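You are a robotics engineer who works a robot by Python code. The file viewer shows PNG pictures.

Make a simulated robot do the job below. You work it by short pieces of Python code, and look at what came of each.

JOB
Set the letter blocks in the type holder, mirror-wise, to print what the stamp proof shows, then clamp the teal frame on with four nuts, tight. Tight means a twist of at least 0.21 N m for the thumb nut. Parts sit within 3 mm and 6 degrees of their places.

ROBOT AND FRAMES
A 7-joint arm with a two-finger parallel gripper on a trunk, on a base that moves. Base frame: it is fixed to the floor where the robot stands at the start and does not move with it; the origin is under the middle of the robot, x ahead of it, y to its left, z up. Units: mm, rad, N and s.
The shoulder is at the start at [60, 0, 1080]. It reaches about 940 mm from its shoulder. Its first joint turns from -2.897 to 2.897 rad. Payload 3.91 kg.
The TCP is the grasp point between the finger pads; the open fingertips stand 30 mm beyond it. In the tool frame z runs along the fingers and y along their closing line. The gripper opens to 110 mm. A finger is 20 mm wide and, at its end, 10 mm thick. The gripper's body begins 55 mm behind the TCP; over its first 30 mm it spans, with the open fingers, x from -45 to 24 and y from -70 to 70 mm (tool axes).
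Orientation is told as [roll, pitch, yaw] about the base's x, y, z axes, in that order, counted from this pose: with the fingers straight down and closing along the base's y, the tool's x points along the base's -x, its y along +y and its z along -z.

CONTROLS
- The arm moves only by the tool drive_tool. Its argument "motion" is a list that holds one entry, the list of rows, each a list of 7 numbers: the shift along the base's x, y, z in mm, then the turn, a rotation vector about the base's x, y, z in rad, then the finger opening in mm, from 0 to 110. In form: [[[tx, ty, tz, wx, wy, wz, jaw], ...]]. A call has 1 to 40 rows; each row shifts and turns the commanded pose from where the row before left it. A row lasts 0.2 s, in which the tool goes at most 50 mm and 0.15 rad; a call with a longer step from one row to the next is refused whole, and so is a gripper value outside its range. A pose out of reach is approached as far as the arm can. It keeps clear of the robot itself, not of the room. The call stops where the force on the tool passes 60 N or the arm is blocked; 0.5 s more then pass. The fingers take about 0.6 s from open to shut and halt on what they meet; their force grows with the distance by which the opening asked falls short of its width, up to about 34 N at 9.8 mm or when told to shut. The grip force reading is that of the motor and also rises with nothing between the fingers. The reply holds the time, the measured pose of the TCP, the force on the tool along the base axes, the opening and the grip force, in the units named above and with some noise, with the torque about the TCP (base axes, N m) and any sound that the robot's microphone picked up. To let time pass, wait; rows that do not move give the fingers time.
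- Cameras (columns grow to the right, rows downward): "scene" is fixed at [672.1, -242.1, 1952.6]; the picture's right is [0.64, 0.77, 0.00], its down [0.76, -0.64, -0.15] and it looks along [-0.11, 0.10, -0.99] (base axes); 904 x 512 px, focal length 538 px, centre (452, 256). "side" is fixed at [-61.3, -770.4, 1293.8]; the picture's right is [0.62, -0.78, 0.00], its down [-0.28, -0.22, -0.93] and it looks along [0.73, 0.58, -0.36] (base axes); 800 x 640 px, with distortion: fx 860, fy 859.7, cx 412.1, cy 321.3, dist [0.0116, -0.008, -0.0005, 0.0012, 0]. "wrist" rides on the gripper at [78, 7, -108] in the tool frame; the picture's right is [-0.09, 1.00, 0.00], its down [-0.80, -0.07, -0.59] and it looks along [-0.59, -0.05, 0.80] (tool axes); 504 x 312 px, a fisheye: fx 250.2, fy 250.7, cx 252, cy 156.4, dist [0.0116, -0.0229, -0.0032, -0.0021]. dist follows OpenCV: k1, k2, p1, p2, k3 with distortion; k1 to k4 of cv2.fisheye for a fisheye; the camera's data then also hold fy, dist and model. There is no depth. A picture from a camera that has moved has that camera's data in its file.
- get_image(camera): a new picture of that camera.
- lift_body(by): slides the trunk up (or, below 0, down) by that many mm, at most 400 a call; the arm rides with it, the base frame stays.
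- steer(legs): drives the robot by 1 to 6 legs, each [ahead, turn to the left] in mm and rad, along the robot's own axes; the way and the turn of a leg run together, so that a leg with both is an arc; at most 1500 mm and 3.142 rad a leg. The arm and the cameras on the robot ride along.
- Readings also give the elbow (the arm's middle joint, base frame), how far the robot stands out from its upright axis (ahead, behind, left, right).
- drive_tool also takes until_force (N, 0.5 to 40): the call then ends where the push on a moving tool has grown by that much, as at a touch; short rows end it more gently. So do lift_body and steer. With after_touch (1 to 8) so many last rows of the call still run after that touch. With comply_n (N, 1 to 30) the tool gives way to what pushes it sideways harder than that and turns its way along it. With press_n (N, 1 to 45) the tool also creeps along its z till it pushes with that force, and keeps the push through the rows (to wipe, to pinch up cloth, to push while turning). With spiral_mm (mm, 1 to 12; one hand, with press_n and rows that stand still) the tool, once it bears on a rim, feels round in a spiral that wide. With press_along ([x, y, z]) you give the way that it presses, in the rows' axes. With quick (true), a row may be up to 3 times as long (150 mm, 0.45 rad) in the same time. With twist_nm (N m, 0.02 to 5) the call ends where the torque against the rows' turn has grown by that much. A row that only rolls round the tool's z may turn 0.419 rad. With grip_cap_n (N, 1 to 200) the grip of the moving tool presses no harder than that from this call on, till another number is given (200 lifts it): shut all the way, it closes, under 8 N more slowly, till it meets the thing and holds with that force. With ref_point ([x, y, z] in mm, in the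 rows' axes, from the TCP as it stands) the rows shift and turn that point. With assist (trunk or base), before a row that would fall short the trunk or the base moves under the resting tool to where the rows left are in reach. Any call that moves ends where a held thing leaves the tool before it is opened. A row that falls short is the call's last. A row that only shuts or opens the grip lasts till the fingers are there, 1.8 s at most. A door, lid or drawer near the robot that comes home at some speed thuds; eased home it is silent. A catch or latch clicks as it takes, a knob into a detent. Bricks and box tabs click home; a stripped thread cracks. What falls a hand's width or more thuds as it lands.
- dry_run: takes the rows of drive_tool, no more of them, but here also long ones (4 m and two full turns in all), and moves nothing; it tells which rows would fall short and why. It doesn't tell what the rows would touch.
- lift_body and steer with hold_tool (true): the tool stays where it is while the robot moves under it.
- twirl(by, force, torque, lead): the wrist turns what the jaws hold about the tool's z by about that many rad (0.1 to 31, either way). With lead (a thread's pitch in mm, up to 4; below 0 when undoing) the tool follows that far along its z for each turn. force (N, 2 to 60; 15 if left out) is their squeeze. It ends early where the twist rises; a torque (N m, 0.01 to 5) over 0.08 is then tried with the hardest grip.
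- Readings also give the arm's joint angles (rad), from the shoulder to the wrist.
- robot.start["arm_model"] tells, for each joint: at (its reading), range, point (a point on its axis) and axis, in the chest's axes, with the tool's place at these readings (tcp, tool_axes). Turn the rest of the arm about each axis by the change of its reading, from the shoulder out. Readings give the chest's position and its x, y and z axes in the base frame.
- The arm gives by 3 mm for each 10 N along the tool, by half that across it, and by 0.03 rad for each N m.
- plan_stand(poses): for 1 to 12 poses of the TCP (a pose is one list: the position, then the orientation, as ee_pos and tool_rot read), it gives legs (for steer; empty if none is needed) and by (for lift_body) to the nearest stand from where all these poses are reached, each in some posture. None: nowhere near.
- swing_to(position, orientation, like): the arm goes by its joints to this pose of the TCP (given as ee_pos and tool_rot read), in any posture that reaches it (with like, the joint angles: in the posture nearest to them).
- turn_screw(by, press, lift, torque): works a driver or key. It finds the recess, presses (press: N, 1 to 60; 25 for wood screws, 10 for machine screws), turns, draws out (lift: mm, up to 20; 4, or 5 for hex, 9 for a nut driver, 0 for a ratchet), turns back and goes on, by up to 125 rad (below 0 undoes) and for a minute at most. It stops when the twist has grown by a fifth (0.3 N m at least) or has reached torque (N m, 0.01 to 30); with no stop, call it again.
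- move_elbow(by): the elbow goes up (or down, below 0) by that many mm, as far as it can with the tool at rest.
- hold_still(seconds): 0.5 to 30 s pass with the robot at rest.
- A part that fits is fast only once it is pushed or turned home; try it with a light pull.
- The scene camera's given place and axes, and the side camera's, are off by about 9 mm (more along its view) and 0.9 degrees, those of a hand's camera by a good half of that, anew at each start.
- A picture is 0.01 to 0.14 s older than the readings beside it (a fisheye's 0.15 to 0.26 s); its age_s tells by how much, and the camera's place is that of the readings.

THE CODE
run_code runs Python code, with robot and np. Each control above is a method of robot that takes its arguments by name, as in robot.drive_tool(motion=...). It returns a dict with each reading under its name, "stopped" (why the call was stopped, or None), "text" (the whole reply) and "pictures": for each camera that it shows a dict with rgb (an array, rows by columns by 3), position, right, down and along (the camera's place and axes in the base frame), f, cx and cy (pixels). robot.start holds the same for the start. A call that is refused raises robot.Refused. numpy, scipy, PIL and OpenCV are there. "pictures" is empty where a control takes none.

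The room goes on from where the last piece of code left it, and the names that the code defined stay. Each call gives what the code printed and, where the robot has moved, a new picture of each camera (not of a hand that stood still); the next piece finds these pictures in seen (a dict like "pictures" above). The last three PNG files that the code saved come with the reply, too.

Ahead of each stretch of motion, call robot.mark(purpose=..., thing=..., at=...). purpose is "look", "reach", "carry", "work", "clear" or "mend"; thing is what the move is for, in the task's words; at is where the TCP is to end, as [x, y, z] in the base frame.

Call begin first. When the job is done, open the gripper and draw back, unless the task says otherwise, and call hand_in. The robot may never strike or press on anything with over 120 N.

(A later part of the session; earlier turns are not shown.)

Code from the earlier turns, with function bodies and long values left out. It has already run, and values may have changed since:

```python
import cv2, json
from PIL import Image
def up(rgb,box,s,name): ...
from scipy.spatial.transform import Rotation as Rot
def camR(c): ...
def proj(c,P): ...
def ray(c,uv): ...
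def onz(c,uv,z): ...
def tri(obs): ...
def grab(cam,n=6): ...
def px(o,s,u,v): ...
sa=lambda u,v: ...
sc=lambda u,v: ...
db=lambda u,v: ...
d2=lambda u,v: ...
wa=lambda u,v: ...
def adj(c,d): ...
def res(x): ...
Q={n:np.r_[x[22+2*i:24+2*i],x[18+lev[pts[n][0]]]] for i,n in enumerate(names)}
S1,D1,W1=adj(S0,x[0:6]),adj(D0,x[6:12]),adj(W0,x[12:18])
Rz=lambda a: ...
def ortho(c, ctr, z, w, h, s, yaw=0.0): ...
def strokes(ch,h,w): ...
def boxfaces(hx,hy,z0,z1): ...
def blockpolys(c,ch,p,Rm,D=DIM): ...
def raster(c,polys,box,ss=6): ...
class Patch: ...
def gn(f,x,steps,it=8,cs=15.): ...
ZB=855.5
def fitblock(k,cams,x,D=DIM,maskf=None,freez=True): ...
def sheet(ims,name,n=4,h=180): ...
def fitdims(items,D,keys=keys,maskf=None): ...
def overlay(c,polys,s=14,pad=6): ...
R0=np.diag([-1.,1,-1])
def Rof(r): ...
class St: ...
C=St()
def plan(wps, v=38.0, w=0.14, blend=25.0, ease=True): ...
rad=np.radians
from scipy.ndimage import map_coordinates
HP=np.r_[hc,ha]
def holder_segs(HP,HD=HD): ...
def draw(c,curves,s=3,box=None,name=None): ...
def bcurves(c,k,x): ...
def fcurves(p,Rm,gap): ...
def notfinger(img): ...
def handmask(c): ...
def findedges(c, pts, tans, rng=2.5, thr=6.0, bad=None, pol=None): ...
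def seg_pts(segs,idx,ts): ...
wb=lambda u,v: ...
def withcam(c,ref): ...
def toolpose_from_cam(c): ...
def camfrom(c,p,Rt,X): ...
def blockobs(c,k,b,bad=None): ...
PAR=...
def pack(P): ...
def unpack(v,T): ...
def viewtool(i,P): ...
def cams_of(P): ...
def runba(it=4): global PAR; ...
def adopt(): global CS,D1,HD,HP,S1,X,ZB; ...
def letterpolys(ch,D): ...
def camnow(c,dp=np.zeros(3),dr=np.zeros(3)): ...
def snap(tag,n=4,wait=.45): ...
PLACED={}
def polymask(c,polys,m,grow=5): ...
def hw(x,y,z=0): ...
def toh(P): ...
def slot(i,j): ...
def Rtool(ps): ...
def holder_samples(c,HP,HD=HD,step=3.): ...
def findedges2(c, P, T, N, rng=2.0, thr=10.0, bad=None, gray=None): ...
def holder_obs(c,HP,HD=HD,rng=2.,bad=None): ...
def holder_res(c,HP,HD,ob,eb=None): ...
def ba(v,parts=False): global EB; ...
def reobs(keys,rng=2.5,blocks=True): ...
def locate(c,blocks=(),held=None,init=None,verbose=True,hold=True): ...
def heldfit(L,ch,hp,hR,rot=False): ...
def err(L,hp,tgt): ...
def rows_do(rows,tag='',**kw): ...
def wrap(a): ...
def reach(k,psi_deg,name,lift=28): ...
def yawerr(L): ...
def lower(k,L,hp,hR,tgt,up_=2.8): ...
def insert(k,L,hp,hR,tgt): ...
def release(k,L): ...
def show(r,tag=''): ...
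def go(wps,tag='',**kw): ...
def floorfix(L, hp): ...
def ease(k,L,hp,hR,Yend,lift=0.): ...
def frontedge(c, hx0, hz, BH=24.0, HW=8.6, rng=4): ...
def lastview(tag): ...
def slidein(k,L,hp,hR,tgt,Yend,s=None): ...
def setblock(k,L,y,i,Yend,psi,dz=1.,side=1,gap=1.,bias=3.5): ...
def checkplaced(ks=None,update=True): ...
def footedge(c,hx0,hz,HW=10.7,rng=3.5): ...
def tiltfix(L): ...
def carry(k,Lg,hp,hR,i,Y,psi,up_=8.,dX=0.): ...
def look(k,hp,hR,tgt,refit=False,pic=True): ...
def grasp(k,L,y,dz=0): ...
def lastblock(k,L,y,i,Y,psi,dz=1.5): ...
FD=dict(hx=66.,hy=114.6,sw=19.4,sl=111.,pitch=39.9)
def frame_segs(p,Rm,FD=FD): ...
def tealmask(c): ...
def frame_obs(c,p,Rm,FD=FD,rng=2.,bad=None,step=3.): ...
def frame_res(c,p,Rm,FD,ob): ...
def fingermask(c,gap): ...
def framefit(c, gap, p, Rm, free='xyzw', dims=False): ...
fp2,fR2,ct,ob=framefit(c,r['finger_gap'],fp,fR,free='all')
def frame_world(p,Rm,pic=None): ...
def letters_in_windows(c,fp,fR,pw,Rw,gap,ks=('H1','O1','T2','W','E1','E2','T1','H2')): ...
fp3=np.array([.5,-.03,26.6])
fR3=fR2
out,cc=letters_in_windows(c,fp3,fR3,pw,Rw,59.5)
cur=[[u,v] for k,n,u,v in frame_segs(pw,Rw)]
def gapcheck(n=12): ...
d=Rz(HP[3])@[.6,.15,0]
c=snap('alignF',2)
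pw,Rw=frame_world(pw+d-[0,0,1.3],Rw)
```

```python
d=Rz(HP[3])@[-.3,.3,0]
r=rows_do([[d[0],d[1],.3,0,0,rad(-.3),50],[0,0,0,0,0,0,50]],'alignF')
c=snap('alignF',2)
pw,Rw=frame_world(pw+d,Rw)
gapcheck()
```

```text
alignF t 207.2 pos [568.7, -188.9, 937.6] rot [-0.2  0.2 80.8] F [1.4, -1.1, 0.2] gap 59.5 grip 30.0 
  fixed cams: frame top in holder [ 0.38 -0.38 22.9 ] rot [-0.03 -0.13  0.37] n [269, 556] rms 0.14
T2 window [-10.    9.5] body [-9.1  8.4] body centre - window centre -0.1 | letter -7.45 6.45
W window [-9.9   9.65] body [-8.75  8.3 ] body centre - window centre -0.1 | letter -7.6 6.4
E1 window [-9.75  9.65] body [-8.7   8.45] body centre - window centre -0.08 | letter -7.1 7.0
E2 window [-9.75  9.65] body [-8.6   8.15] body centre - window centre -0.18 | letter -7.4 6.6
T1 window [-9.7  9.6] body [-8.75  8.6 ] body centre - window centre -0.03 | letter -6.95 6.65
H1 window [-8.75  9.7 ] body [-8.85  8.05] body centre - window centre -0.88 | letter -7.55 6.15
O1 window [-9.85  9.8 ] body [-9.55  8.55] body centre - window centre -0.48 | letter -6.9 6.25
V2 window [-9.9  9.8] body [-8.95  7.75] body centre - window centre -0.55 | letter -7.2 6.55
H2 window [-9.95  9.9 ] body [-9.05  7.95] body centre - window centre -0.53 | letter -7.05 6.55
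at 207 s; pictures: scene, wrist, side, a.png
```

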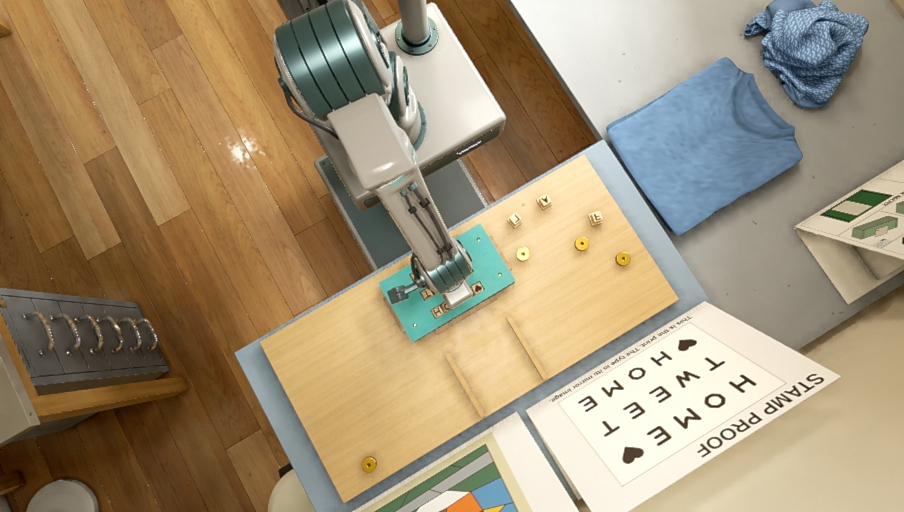

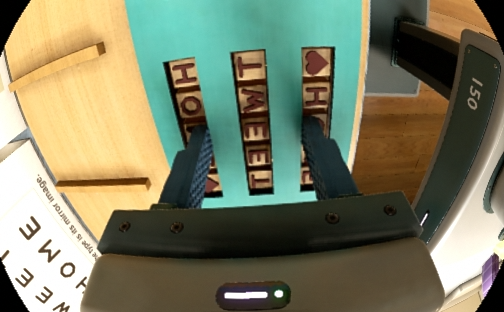

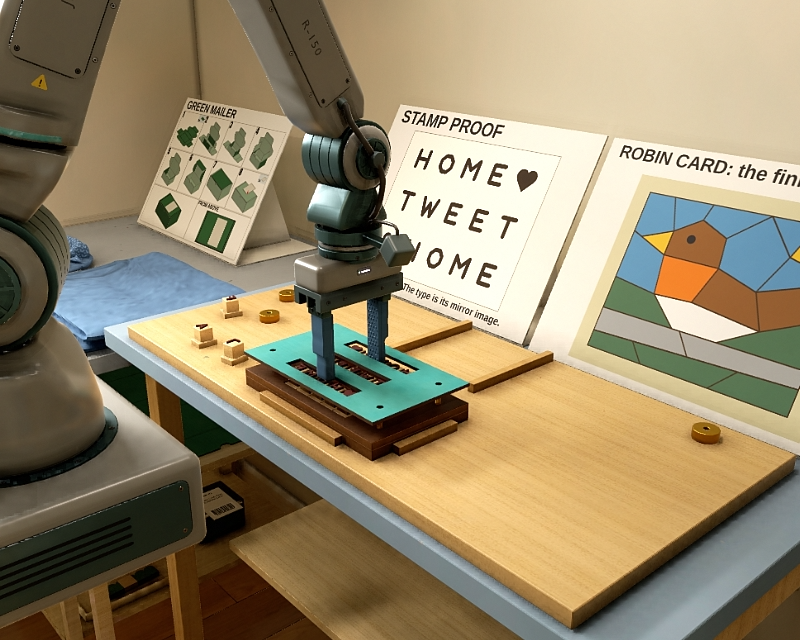

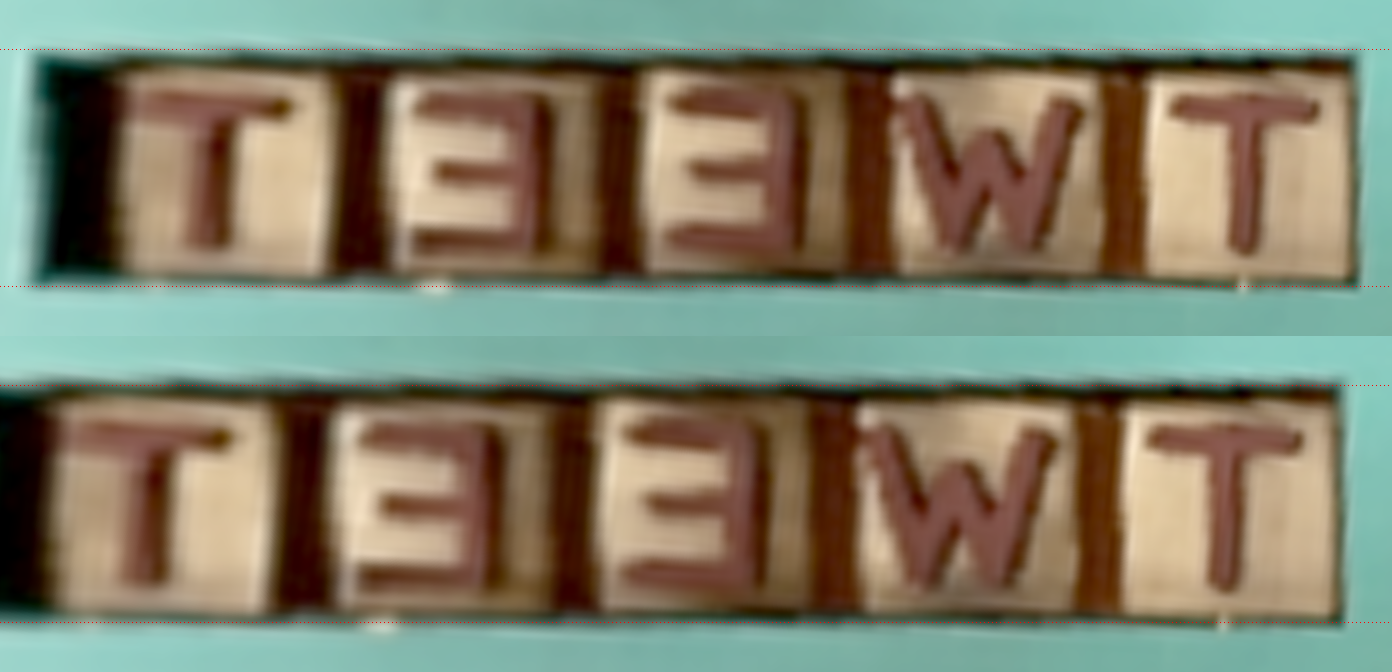

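```python
robot.mark(purpose='clear',thing='teal frame',at=[570.,-189.,955.])
r=rows_do([[0,0,0,0,0,0,65]],'letF')
c=snap('letF',3)
pw,Rw=frame_world(hw(0,0,3.5),Rz(HP[3]),'b.png')
draw(c,[],4,(60,0,460,210),'a.png');
```

```text
letF t 208.0 pos [568.7, -188.7, 937.6] rot [-0.1  0.3 80.3] F [0.8, 1.0, 1.2] gap 65.5 grip 0.0 
  fixed cams: frame top in holder [ 0.5  -0.28  4.05] rot [ 0.03  0.06 -0.13] n [252, 401] rms 0.13
at 208 s; pictures: scene, wrist, side, b.png, a.png
```

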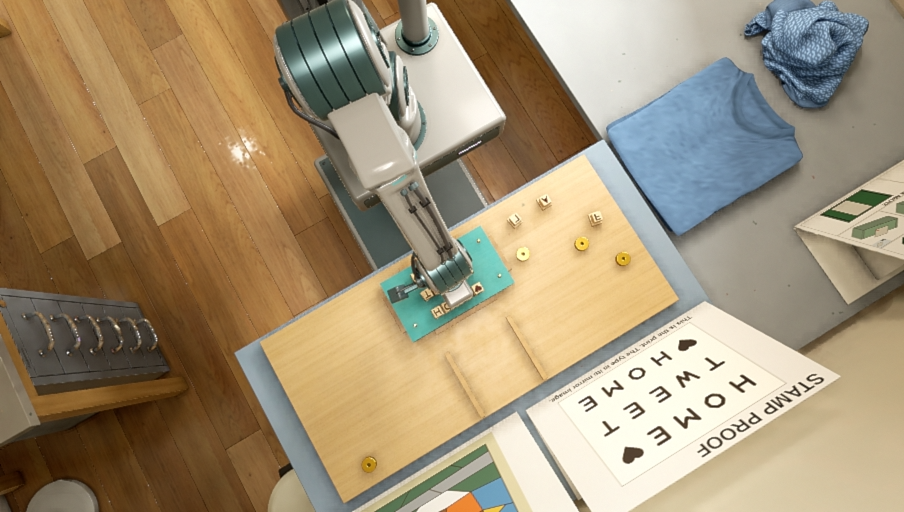

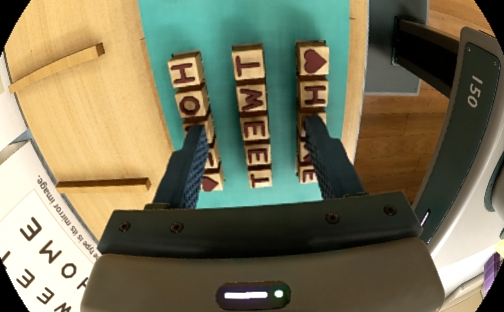

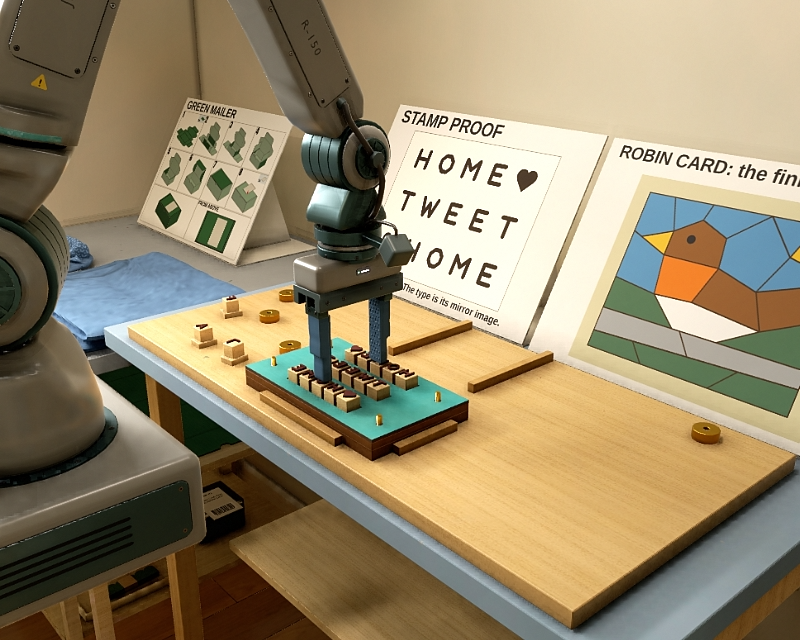

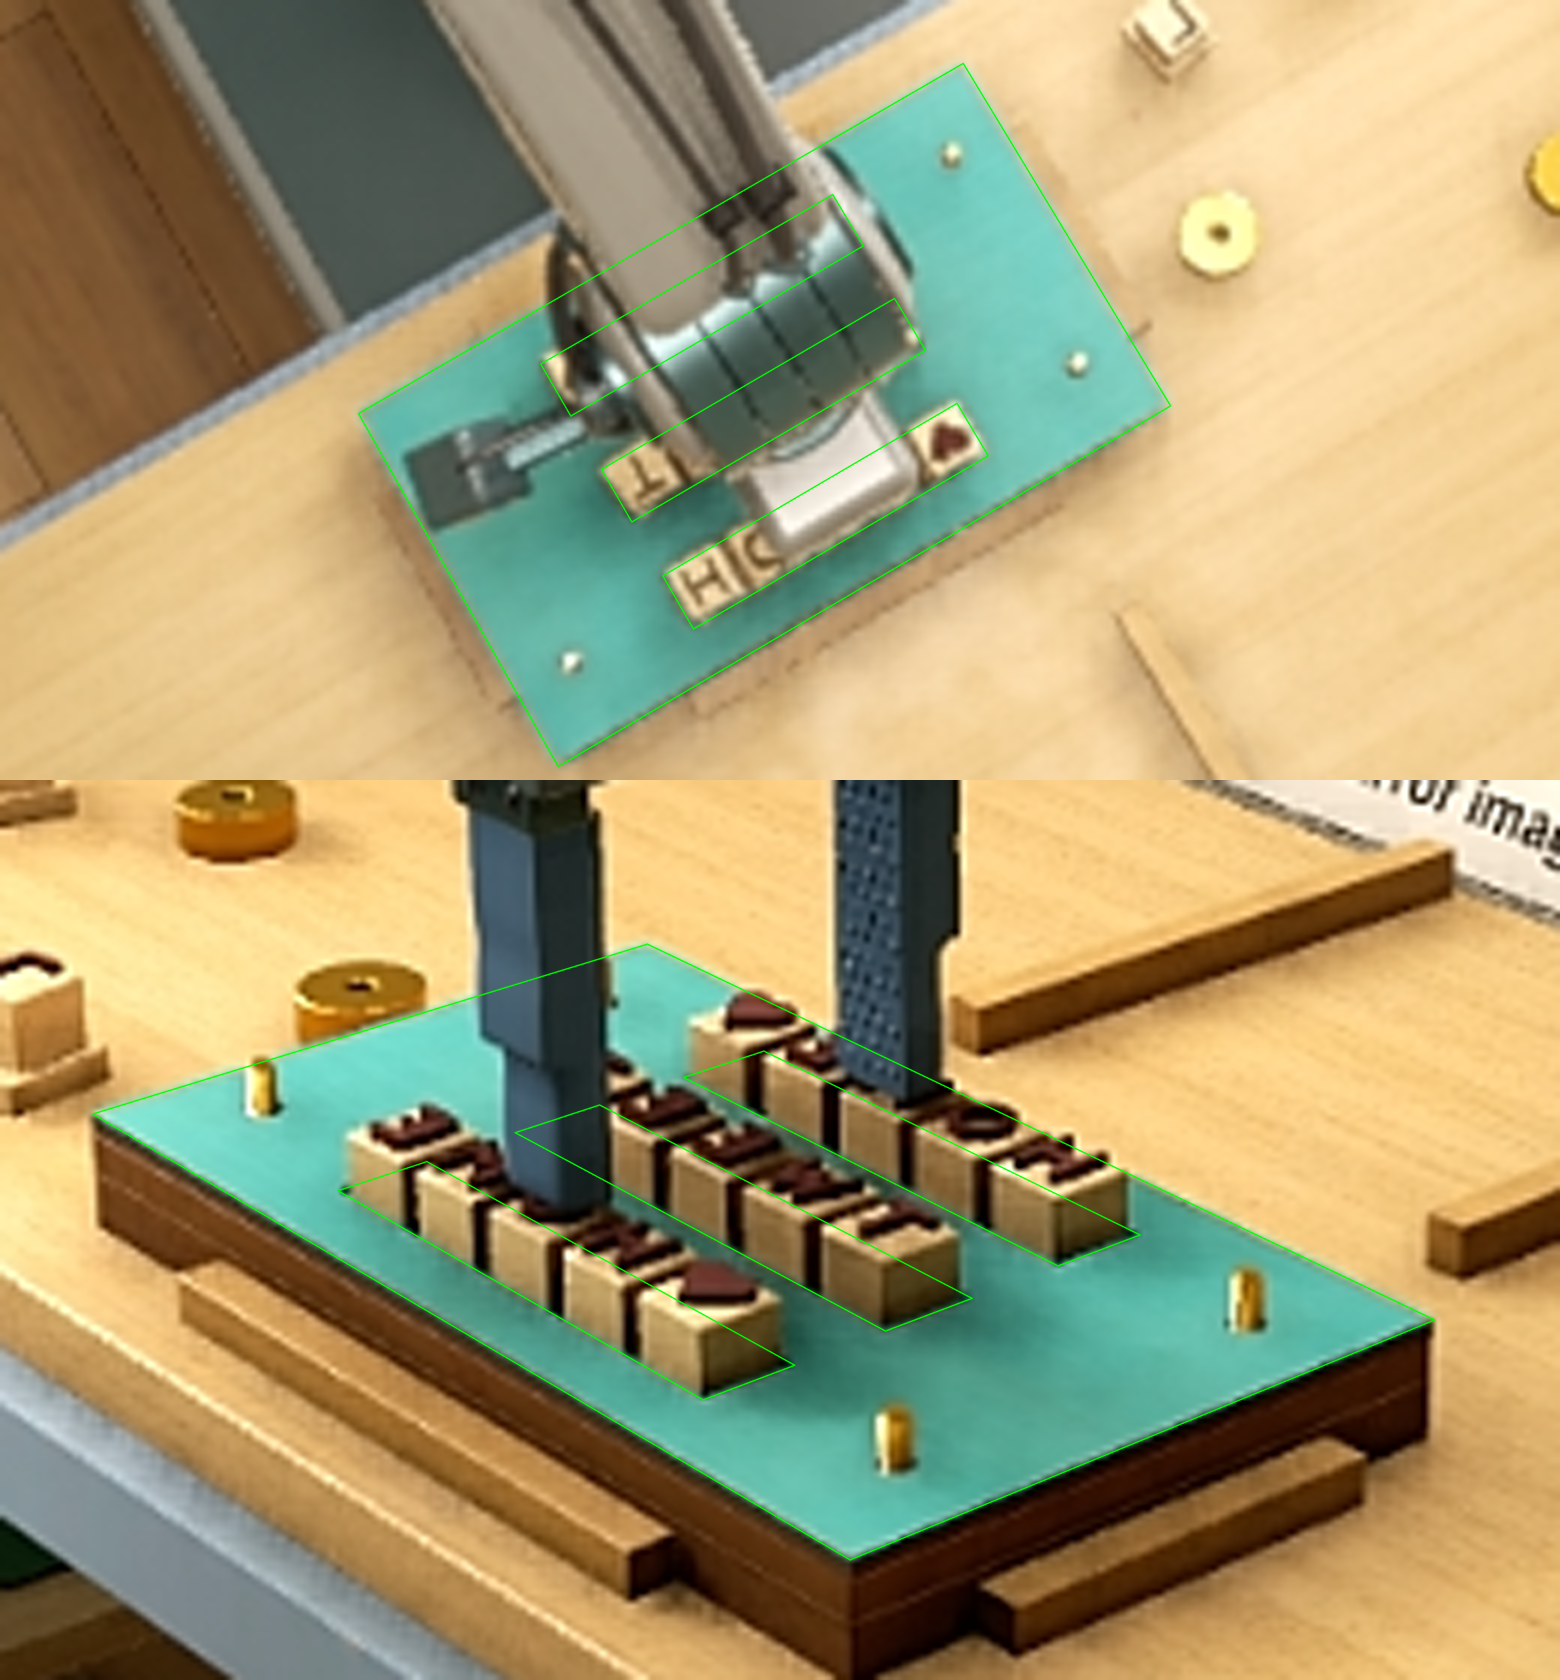

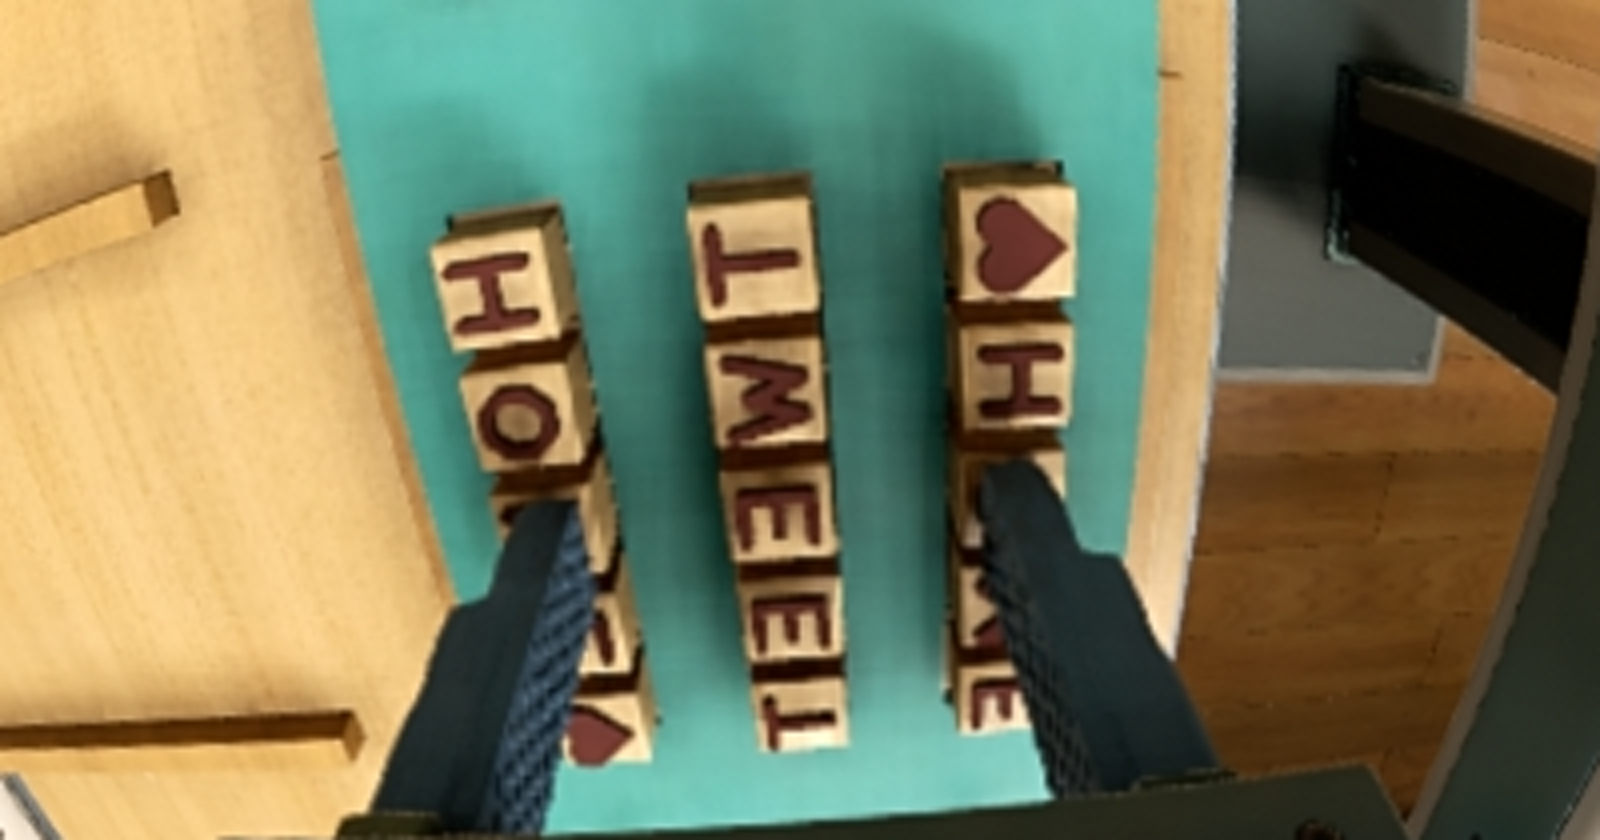

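```python
FW_=(pw.copy(),Rw.copy())
NT=Q['n1'][2]
C.p=np.array([570.7,-189.5,937.7]); C.yaw=rad(80.4)
def reachnut(n,psi,ztrav=952.):
    p=Q[n]; robot.mark(purpose='reach',thing='thumb nut',at=[float(p[0]),float(p[1]),float(ZB+33)])
    hov=np.r_[p[:2],NT+30+10]
    r=go([((*C.p[:2],ztrav),C.yaw,C.jaw),((*hov[:2],ztrav-4),rad(psi),42),(hov,rad(psi),42)],'hover'+n,v=34,blend=12)
    return snap('hover'+n)
c=reachnut('n1',80)
def nutcurves(p,Rm=np.eye(3),R_=14.,H_=11.2,rh=3.):
    t=np.linspace(0,2*np.pi,25); o=[]
    for rr,z in [(R_,0),(R_,-H_),(rh,0)]: o.append(np.c_[rr*np.cos(t),rr*np.sin(t),np.full(len(t),z)]@Rm.T+p)
    return o
cc=camnow(c)
Image.fromarray(np.hstack([draw(cc,nutcurves(Q['n1']),9,(205,70,305,170)),draw(c,[],9,(205,70,305,170))])).save('a.png')
checkplaced()
```

```text
hovern1 t 209.8 pos [622.7, -34.8, 920.1] rot [-0.2  0.3 80.3] F [-0.1, 0.4, 0.4] gap 41.8 grip 0.1 
H1 40.7/-44.5 (was -44.7) e17; O1 40.9/-22.5 (was -22.7) e19; M2 40.5/-0.6 (was -0.7) e18; E4 40.3/21.8 (was 21.8) e15; V1 40.2/45.0 (was 45.0) e16; T2 0.8/-44.5 (was -44.7) e15; W 0.9/-22.5 (was -22.7) e17; E1 0.8/-0.5 (was -0.6) e17; E2 0.3/21.5 (was 21.4) e16; T1 0.2/44.6 (was 44.5) e17; V2 -38.8/-44.7 (was -44.8) e16; H2 -39.4/-22.4 (was -22.6) e17; O2 -38.9/-0.1 (was -0.5) e20; M1 -39.5/21.8 (was 21.5) e18; E3 -39.4/44.0 (was 44.0) e17
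at 210 s; pictures: scene, wrist, side, a.png, c.png
```

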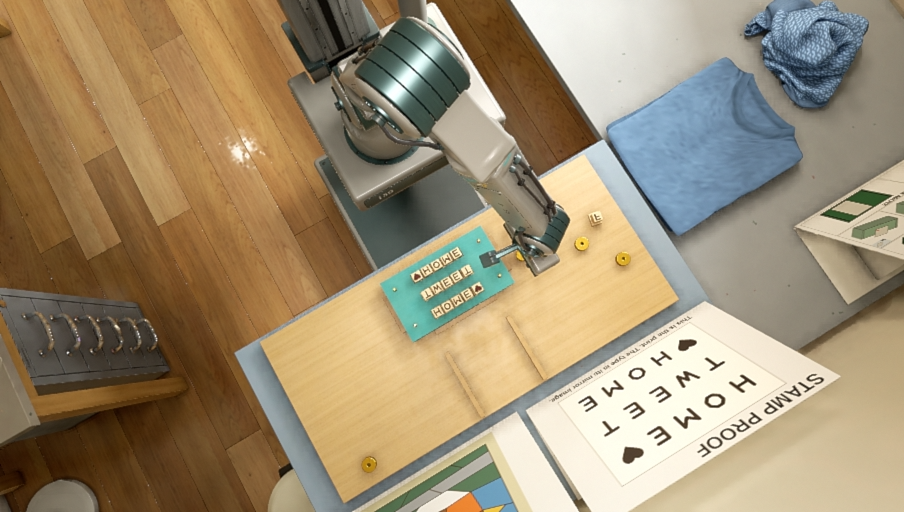

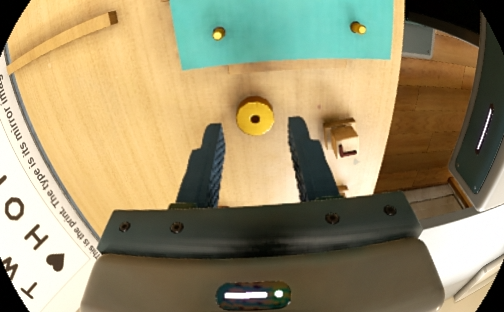

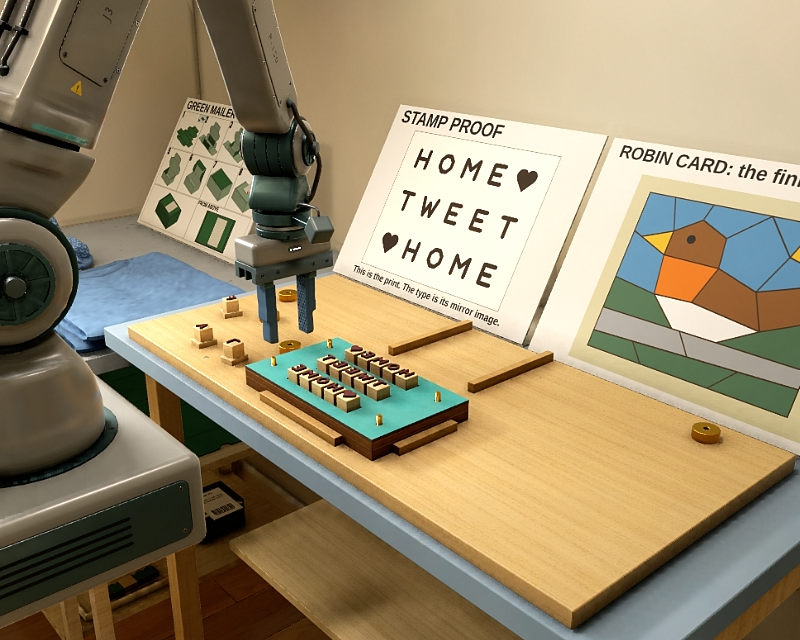

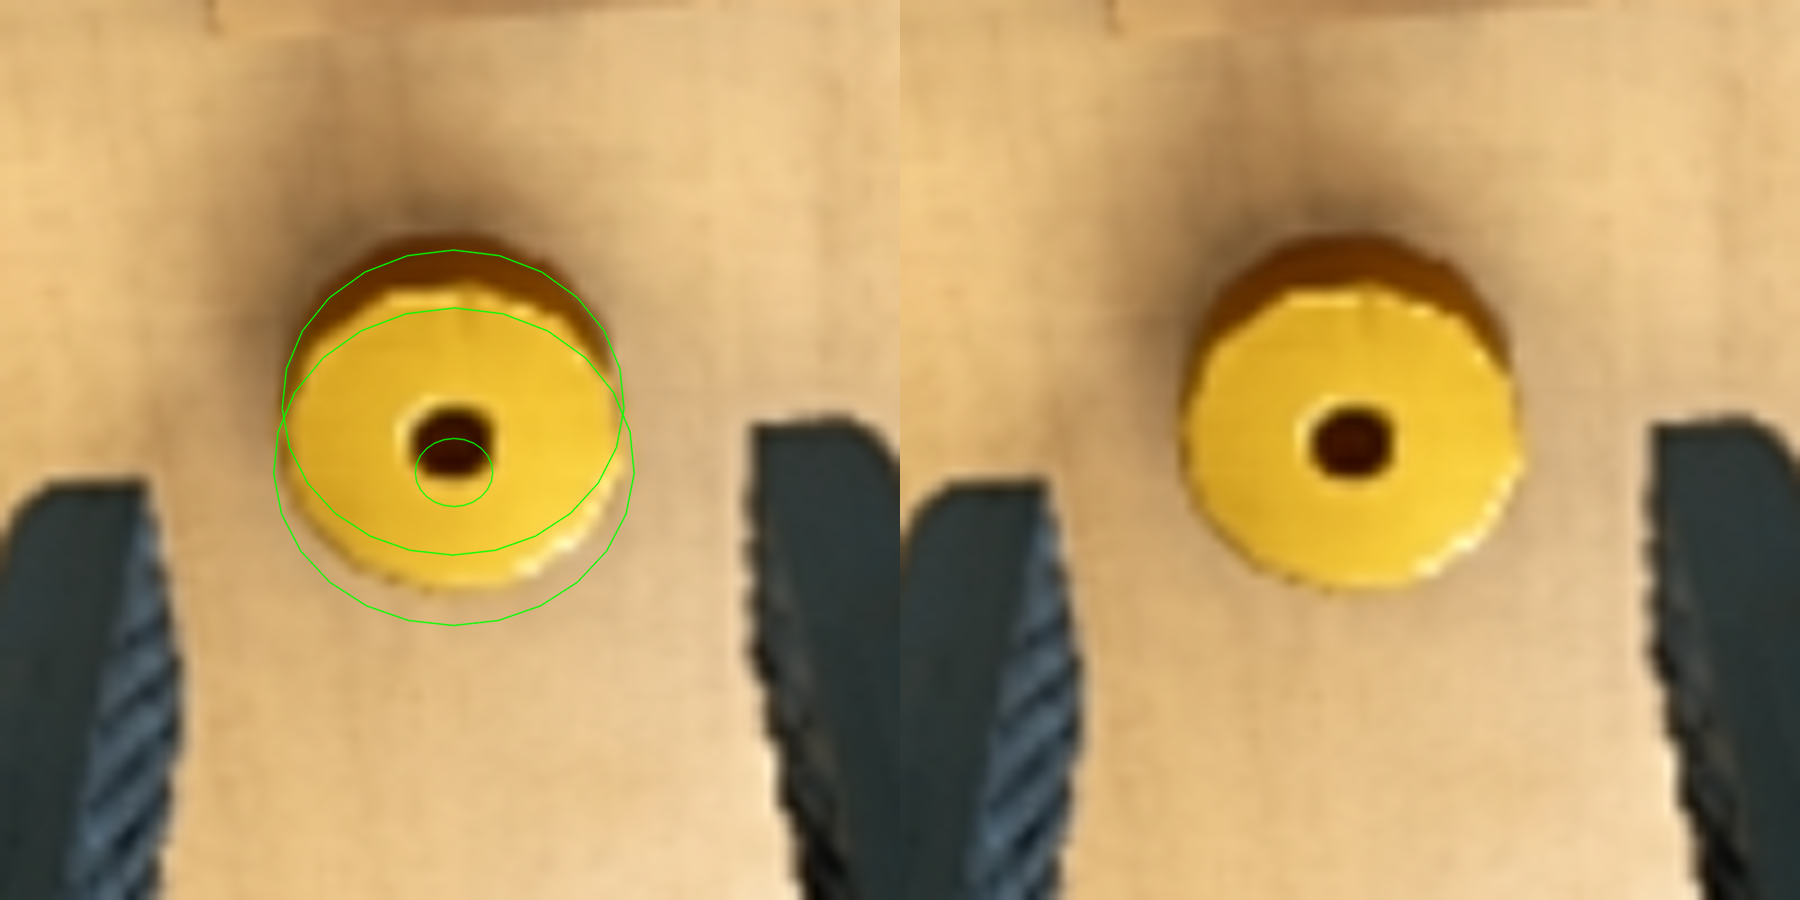

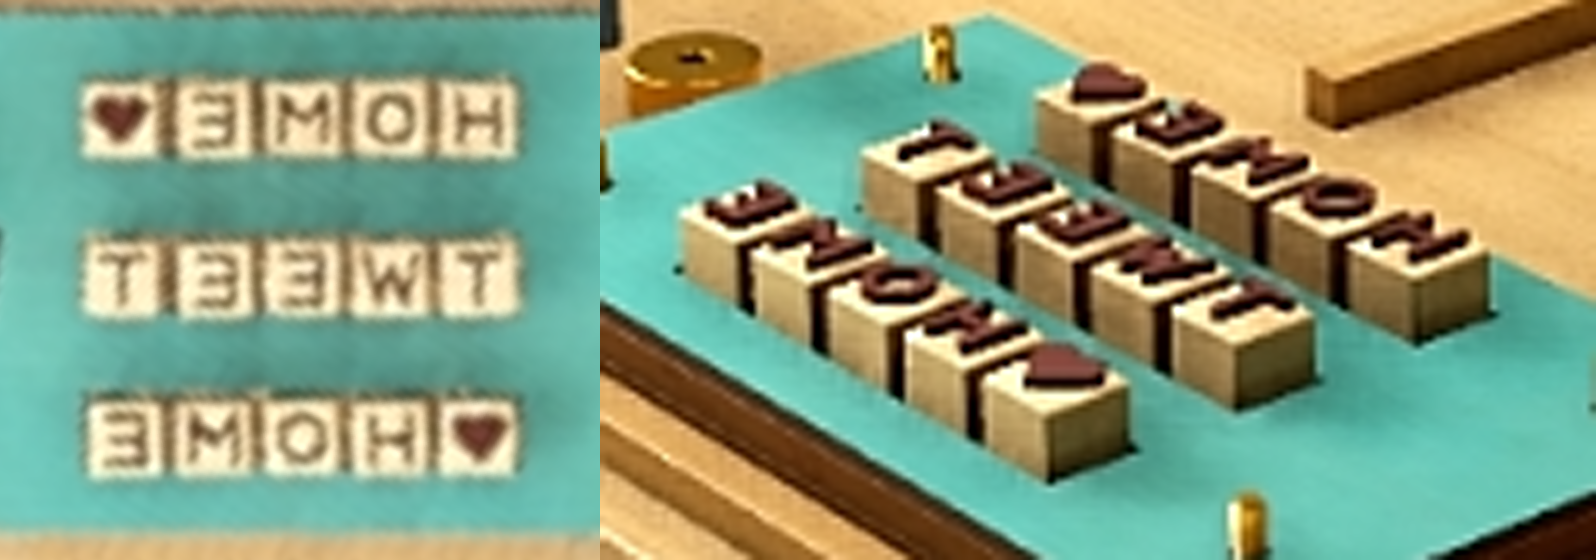

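```python
ND=dict(R=13.2,H=10.,rh=3.3)
def nutpolys(c,p,Rm=np.eye(3),ND=ND):
    t=np.linspace(0,2*np.pi,25)[:-1]; ring=lambda rr,z:np.c_[rr*np.cos(t),rr*np.sin(t),np.full(len(t),z)]@Rm.T+p
    return [(1,ring(ND['R'],-ND['H']*f)) for f in (1,.75,.5,.25)]+[(2,ring(ND['R'],0)),(3,ring(ND['rh'],0))]
def nutfit(c,p,Rm=np.eye(3),dims=False,bad=None):
    p=np.array(p,float); nd=dict(ND)
    for rep in range(3):
        pl=nutpolys(c,p,Rm,nd); pa=Patch(c,pl)
        if bad is not None: x0,y0,x1,y1=pa.box; pa=Patch(c,pl,maskf=lambda im:~bad[y0:y1,x0:x1])
        f=lambda y:pa.res(c,nutpolys(c,np.r_[y[:2],p[2]],Rm,dict(zip(ND,y[2:])) if dims else nd))
        y,e=gn(f,np.r_[p[:2],list(nd.values()) if dims else []],[.3]*(5 if dims else 2)); p[:2]=y[:2]
        if dims: nd=dict(zip(ND,y[2:]))
    return p,e,nd
def locate2(c,gap,nut=None,verbose=True):
    p0,Rt0=toolpose_from_cam(c); d=np.zeros(6); bad0=fingermask(c,gap); d0=np.r_[0,0,.5,np.radians([.05,.03,0])]
    mk=lambda d:camfrom(c,p0+d[:3],Rot.from_rotvec(d[3:]).as_matrix()@Rt0,X)
    for rng in (6,3,1.5,1.5):
        cc=mk(d); bad=bad0.copy()
        for k,b in PLACED.items(): bad=polymask(cc,blockpolys(cc,k[0],b[:3],Rz(b[3])),bad,7)
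        for q in list(ONSTUD.values())+([cc['position']*0+p0+d[:3]+Rt0@nut] if nut is not None else []): bad=polymask(cc,nutpolys(cc,q),bad,9)
        ob=frame_obs(cc,*FW_,FD,rng,bad,step=2.); m=ob[0]<4; ob=[a[m] for a in ob]
        if len(ob[0])<20: ob=None; break
        f=lambda d:np.r_[(d-d0)/np.r_[[1.5]*3,[.0012]*3],frame_res(mk(d),*FW_,FD,ob)/.7]
        st=np.r_[[.01]*3,[1e-5]*3]
        for it in range(2):
            r0=f(d); J=np.array([f(d+np.eye(6)[i]*st[i])-r0 for i in range(6)]).T; e=np.zeros(6)
            for q in range(6):
                w=1/(1+((r0+J@e)/(1. if q else 5.))**2); w[:6]=1; e=-np.linalg.solve((J.T*w)@J,(J.T*w)@r0)
            d=d+e*st
    Rt=Rot.from_rotvec(d[3:]).as_matrix()@Rt0; e=Rot.from_matrix(Rt@R0).as_euler('xyz'); p=p0+d[:3]
    if verbose: print('  loc',p,np.degrees(e),'d',d*[1,1,1,57.3,57.3,57.3],'n',None if ob is None else np.bincount(ob[0],minlength=4),None if ob is None else round(float(np.sqrt(np.mean(f(d)[6:]**2))),2))
    return dict(p=p,R=Rt,yaw=e[2],e=e,cam=mk(d),d=d,ob=ob)
ONSTUD={}
STH=PAR['ST'][2]
def stud(sx,sy): return hw(sx*PAR['ST'][0],sy*PAR['ST'][1],STH)
def studtips(cc,pic=False):
    ims=[]
    for sx in (1,-1):
        for sy in (1,-1):
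            if (sx,sy) in ONSTUD: continue
            q=proj(cc,stud(sx,sy))[0]
            if not(15<q[0]<490 and 8<q[1]<180): continue
            t=np.linspace(0,2*np.pi,17)[:-1]; ring=lambda p,rr,z:np.c_[rr*np.cos(t),rr*np.sin(t),np.full(len(t),z)]+p
            pl=lambda y:[(1,ring(np.r_[y,stud(sx,sy)[2]],3.,-z)) for z in np.linspace(1.5,10,10)]+[(1,ring(np.r_[y,stud(sx,sy)[2]],2.6,-.7)),(2,ring(np.r_[y,stud(sx,sy)[2]],2.2,0))]
            y=stud(sx,sy)[:2]
            for rep in range(2): pa=Patch(cc,pl(y)); y,e=gn(lambda y:pa.res(cc,pl(y)),y,[.25,.25])
            print('  stud',sx,sy,'seen off by',toh(np.r_[y,0])[:2]-toh(stud(sx,sy))[:2],round(e,1)); ims.append(pa.res(cc,pl(y),True))
    if pic and ims: sheet(ims,pic,2,250)
L=locate2(c,r['finger_gap']); studtips(L['cam'],'b.png')
pn,e,nd=nutfit(L['cam'],np.r_[Q['n1'][:2],ZB+10.3],dims=True); print(pn,e,nd,Q['n1'])
draw(L['cam'],nutcurves(pn,R_=nd['R'],H_=nd['H'],rh=nd['rh'])+[[u,v] for k,n,u,v in frame_segs(*FW_)[:4]],6,(150,0,410,170),'a.png');
```

```text
loc [622.86 -34.53 925.3 ] [-0.27  0.16 80.19] d [-0.16 -0.04  4.43  0.04  0.03  0.02] n [21 18 64  0] 0.15
  stud 1 1 seen off by [ 0.62 -0.08] 12.6
  stud -1 1 seen off by [0.33 0.13] 17.2
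[622.72 -36.34 879.05] 11.840275054345339 {'R': np.float64(13.268173392460527), 'H': np.float64(11.204284579994027), 'rh': np.float64(3.2246752390238553)} [622.91 -36.41 879.91]
at 210 s; pictures: b.png, a.png
```

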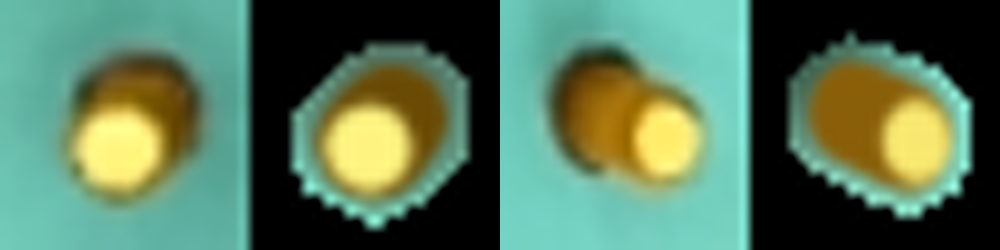

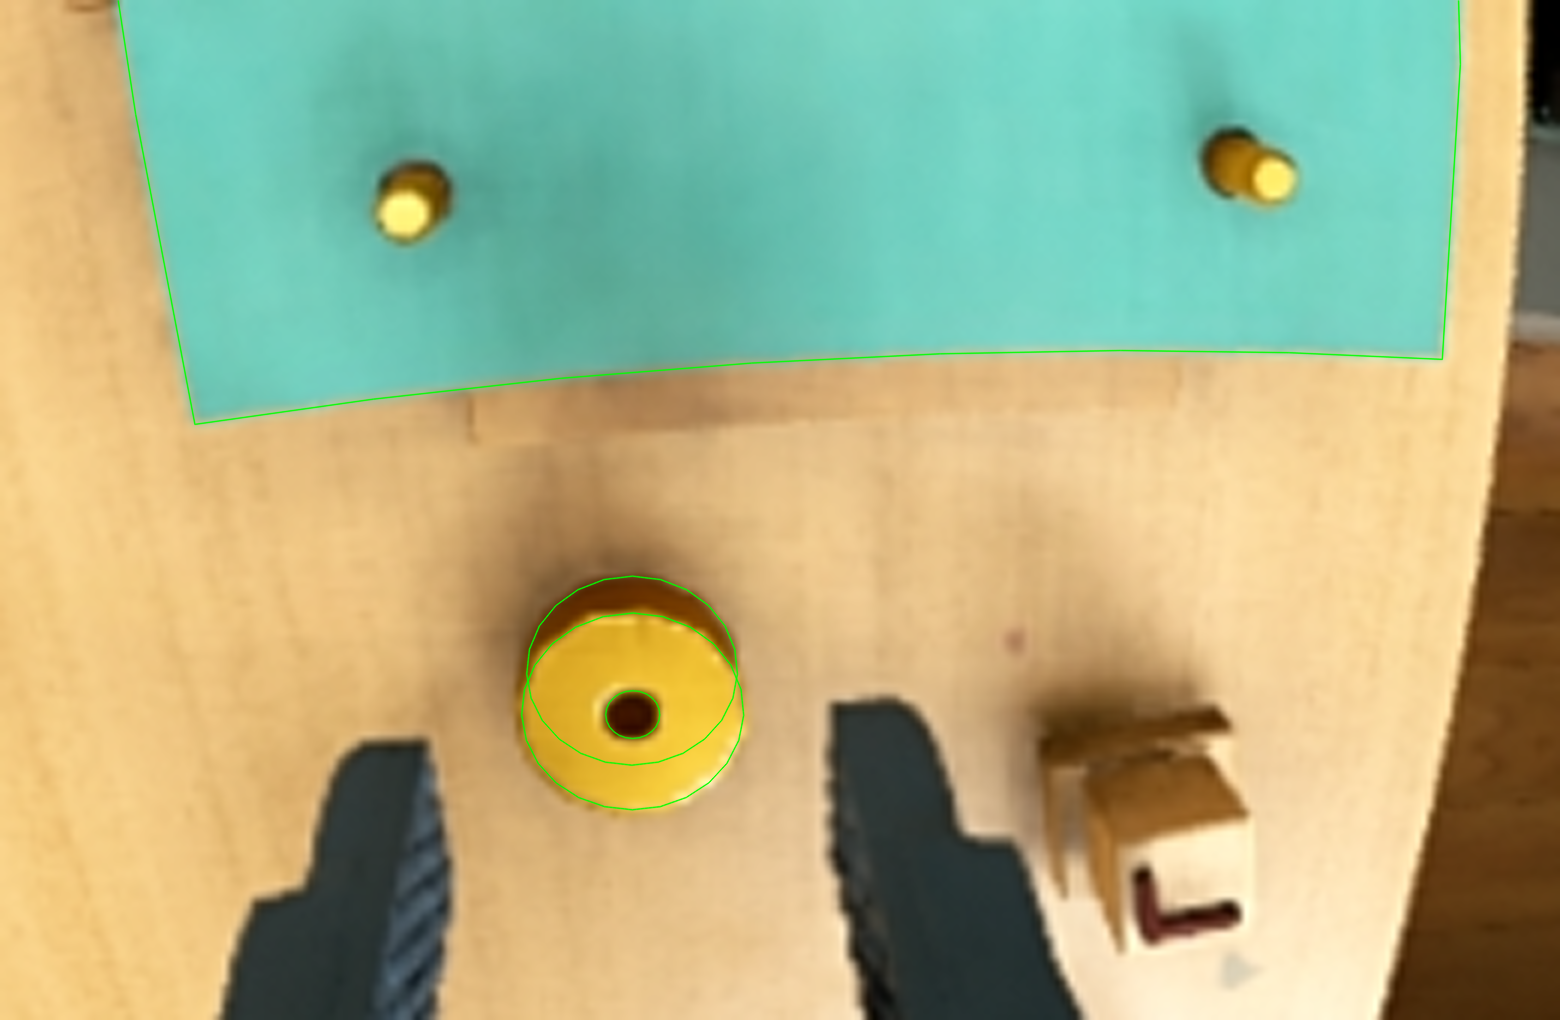

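```python
ND.update(R=13.1,H=11.,rh=3.2); NT=868.4+11.
def tipcheck(L,gap,name='c.png'):
    d_=withcam(grab('side',3),D1); q=proj(d_,L['p']+[0,0,-25])[0].astype(int)
    box=(max(q[0]-45,0),max(q[1]-45,0),min(q[0]+45,800),min(q[1]+35,640))
    Image.fromarray(np.hstack([draw(d_,fcurves(L['p'],L['R'],gap+1),8,box),draw(d_,[],8,box)])).save(name)
def gripnut(n,L,pn,over=4.5):
    d=np.r_[pn[:2],868.4+30+over]-L['p']; w=tiltfix(L)
    r=rows_do([[d[0]*.7,d[1]*.7,d[2]*.3,w[0],w[1],0,42],[d[0]*.3,d[1]*.3,d[2]*.35,0,0,0,42],[0,0,d[2]*.25,0,0,0,42],[0,0,d[2]*.1,0,0,0,42]],'down'+n,until_force=5)
    c=snap('at'+n,3); L=locate2(c,r['finger_gap']); p,e,nd=nutfit(L['cam'],np.r_[pn[:2],NT],bad=fingermask(c,r['finger_gap'])); print('  nut in tool',L['R'].T@(p-L['p']),'tips over board',L['p'][2]-30-868.4)
    return L,p
pn[2]=NT
L,pn=gripnut('n1',L,pn); tipcheck(L,42)
```

```text
downn1 t 211.2 pos [623.0, -38.8, 898.6] rot [ 0.3 -0.1 80.2] F [0.8, -0.8, -0.6] gap 41.8 grip 0.1 
  loc [623.52 -38.36 899.95] [ 0.16 -0.07 80.16] d [ 1.11 -0.72  2.42  0.05  0.04 -0.02] n [23 21 64  0] 0.17
  nut in tool [-1.52  1.25 20.56] tips over board 1.5544550329439062
at 211 s; pictures: scene, wrist, side, c.png
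```

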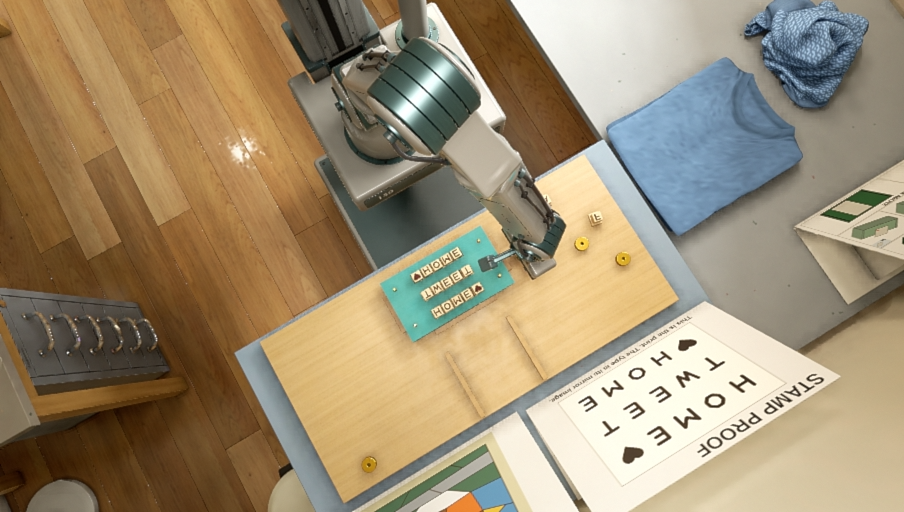

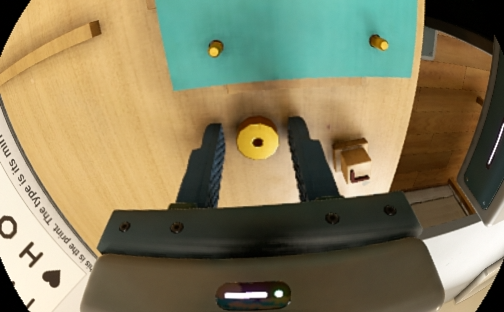

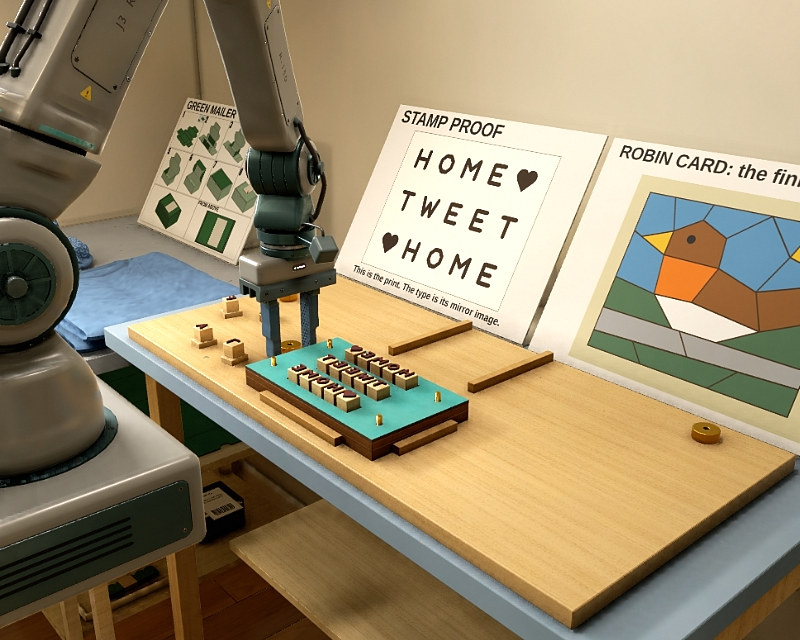

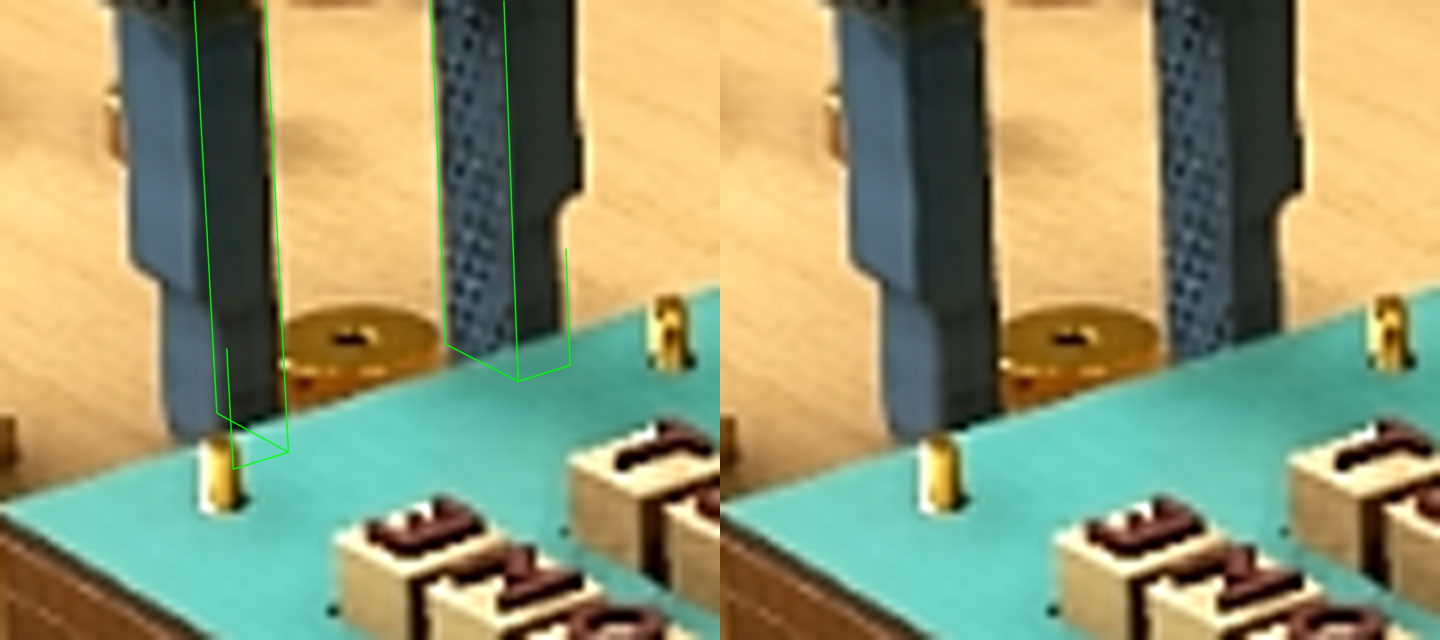

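```python
print(C.r['text'])
c=snap('n1b',4)
L=locate2(c,C.r['finger_gap'])
p,e,nd=nutfit(L['cam'],np.r_[pn[:2],NT],bad=fingermask(c,C.r['finger_gap'])); print(p,e,nd,L['R'].T@(p-L['p']))
draw(L['cam'],nutcurves(p,R_=13.1,H_=11,rh=3.2)+fcurves(L['p'],L['R'],43),2,None,'a.png')
Image.fromarray(grab('scene',2)['rgb']).save('b.png')
tipcheck(L,42)
print(X, ND, STH, PAR['ST'])
```

```text
clock: 211.2
ee_pos: [623.0, -38.8, 898.6]
tool_rot: [0.006, -0.001, 1.399]
contact_force: [0.8, -0.8, -0.6]
ft_torque: [0.06, 0.01, -0.02]
finger_gap: 41.8
grip_force: 0.1
joint angles: [0.002, 0.466, 0.339, 2.276, -0.349, 0.45, -0.958]
elbow: [453.5, -104.4, 1403.9]
joints allow a turn about the tool's z of: [5.411, -2.793]
trunk travel left (down, up): [-525.0, 85.0]
robot x, y, heading: [189.1, -70.0, -0.18]
stands out: [479.0, 254.0, 258.0, 258.0]
chest position: [191.5, -71.2, 1080.8]
chest axes: [[0.984, -0.1783, 0.0], [0.1783, 0.984, -0.0001], [0.0, 0.0001, 1.0]]
  loc [623.52 -38.36 899.97] [ 0.16 -0.07 80.16] d [ 1.11 -0.72  2.43  0.05  0.04 -0.02] n [23 21 64  0] 0.16
[622.49 -36.6  879.4 ] 14.574235137087864 {'R': 13.1, 'H': 11.0, 'rh': 3.2} [-1.53  1.25 20.57]
[ 7.29 -1.47 -4.85 -0.   -0.    0.01] {'R': 13.1, 'H': 11.0, 'rh': 3.2} 13.804177353011038 [39.85 94.72 13.8 ]
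at 211 s; pictures: a.png, b.png, c.png
```

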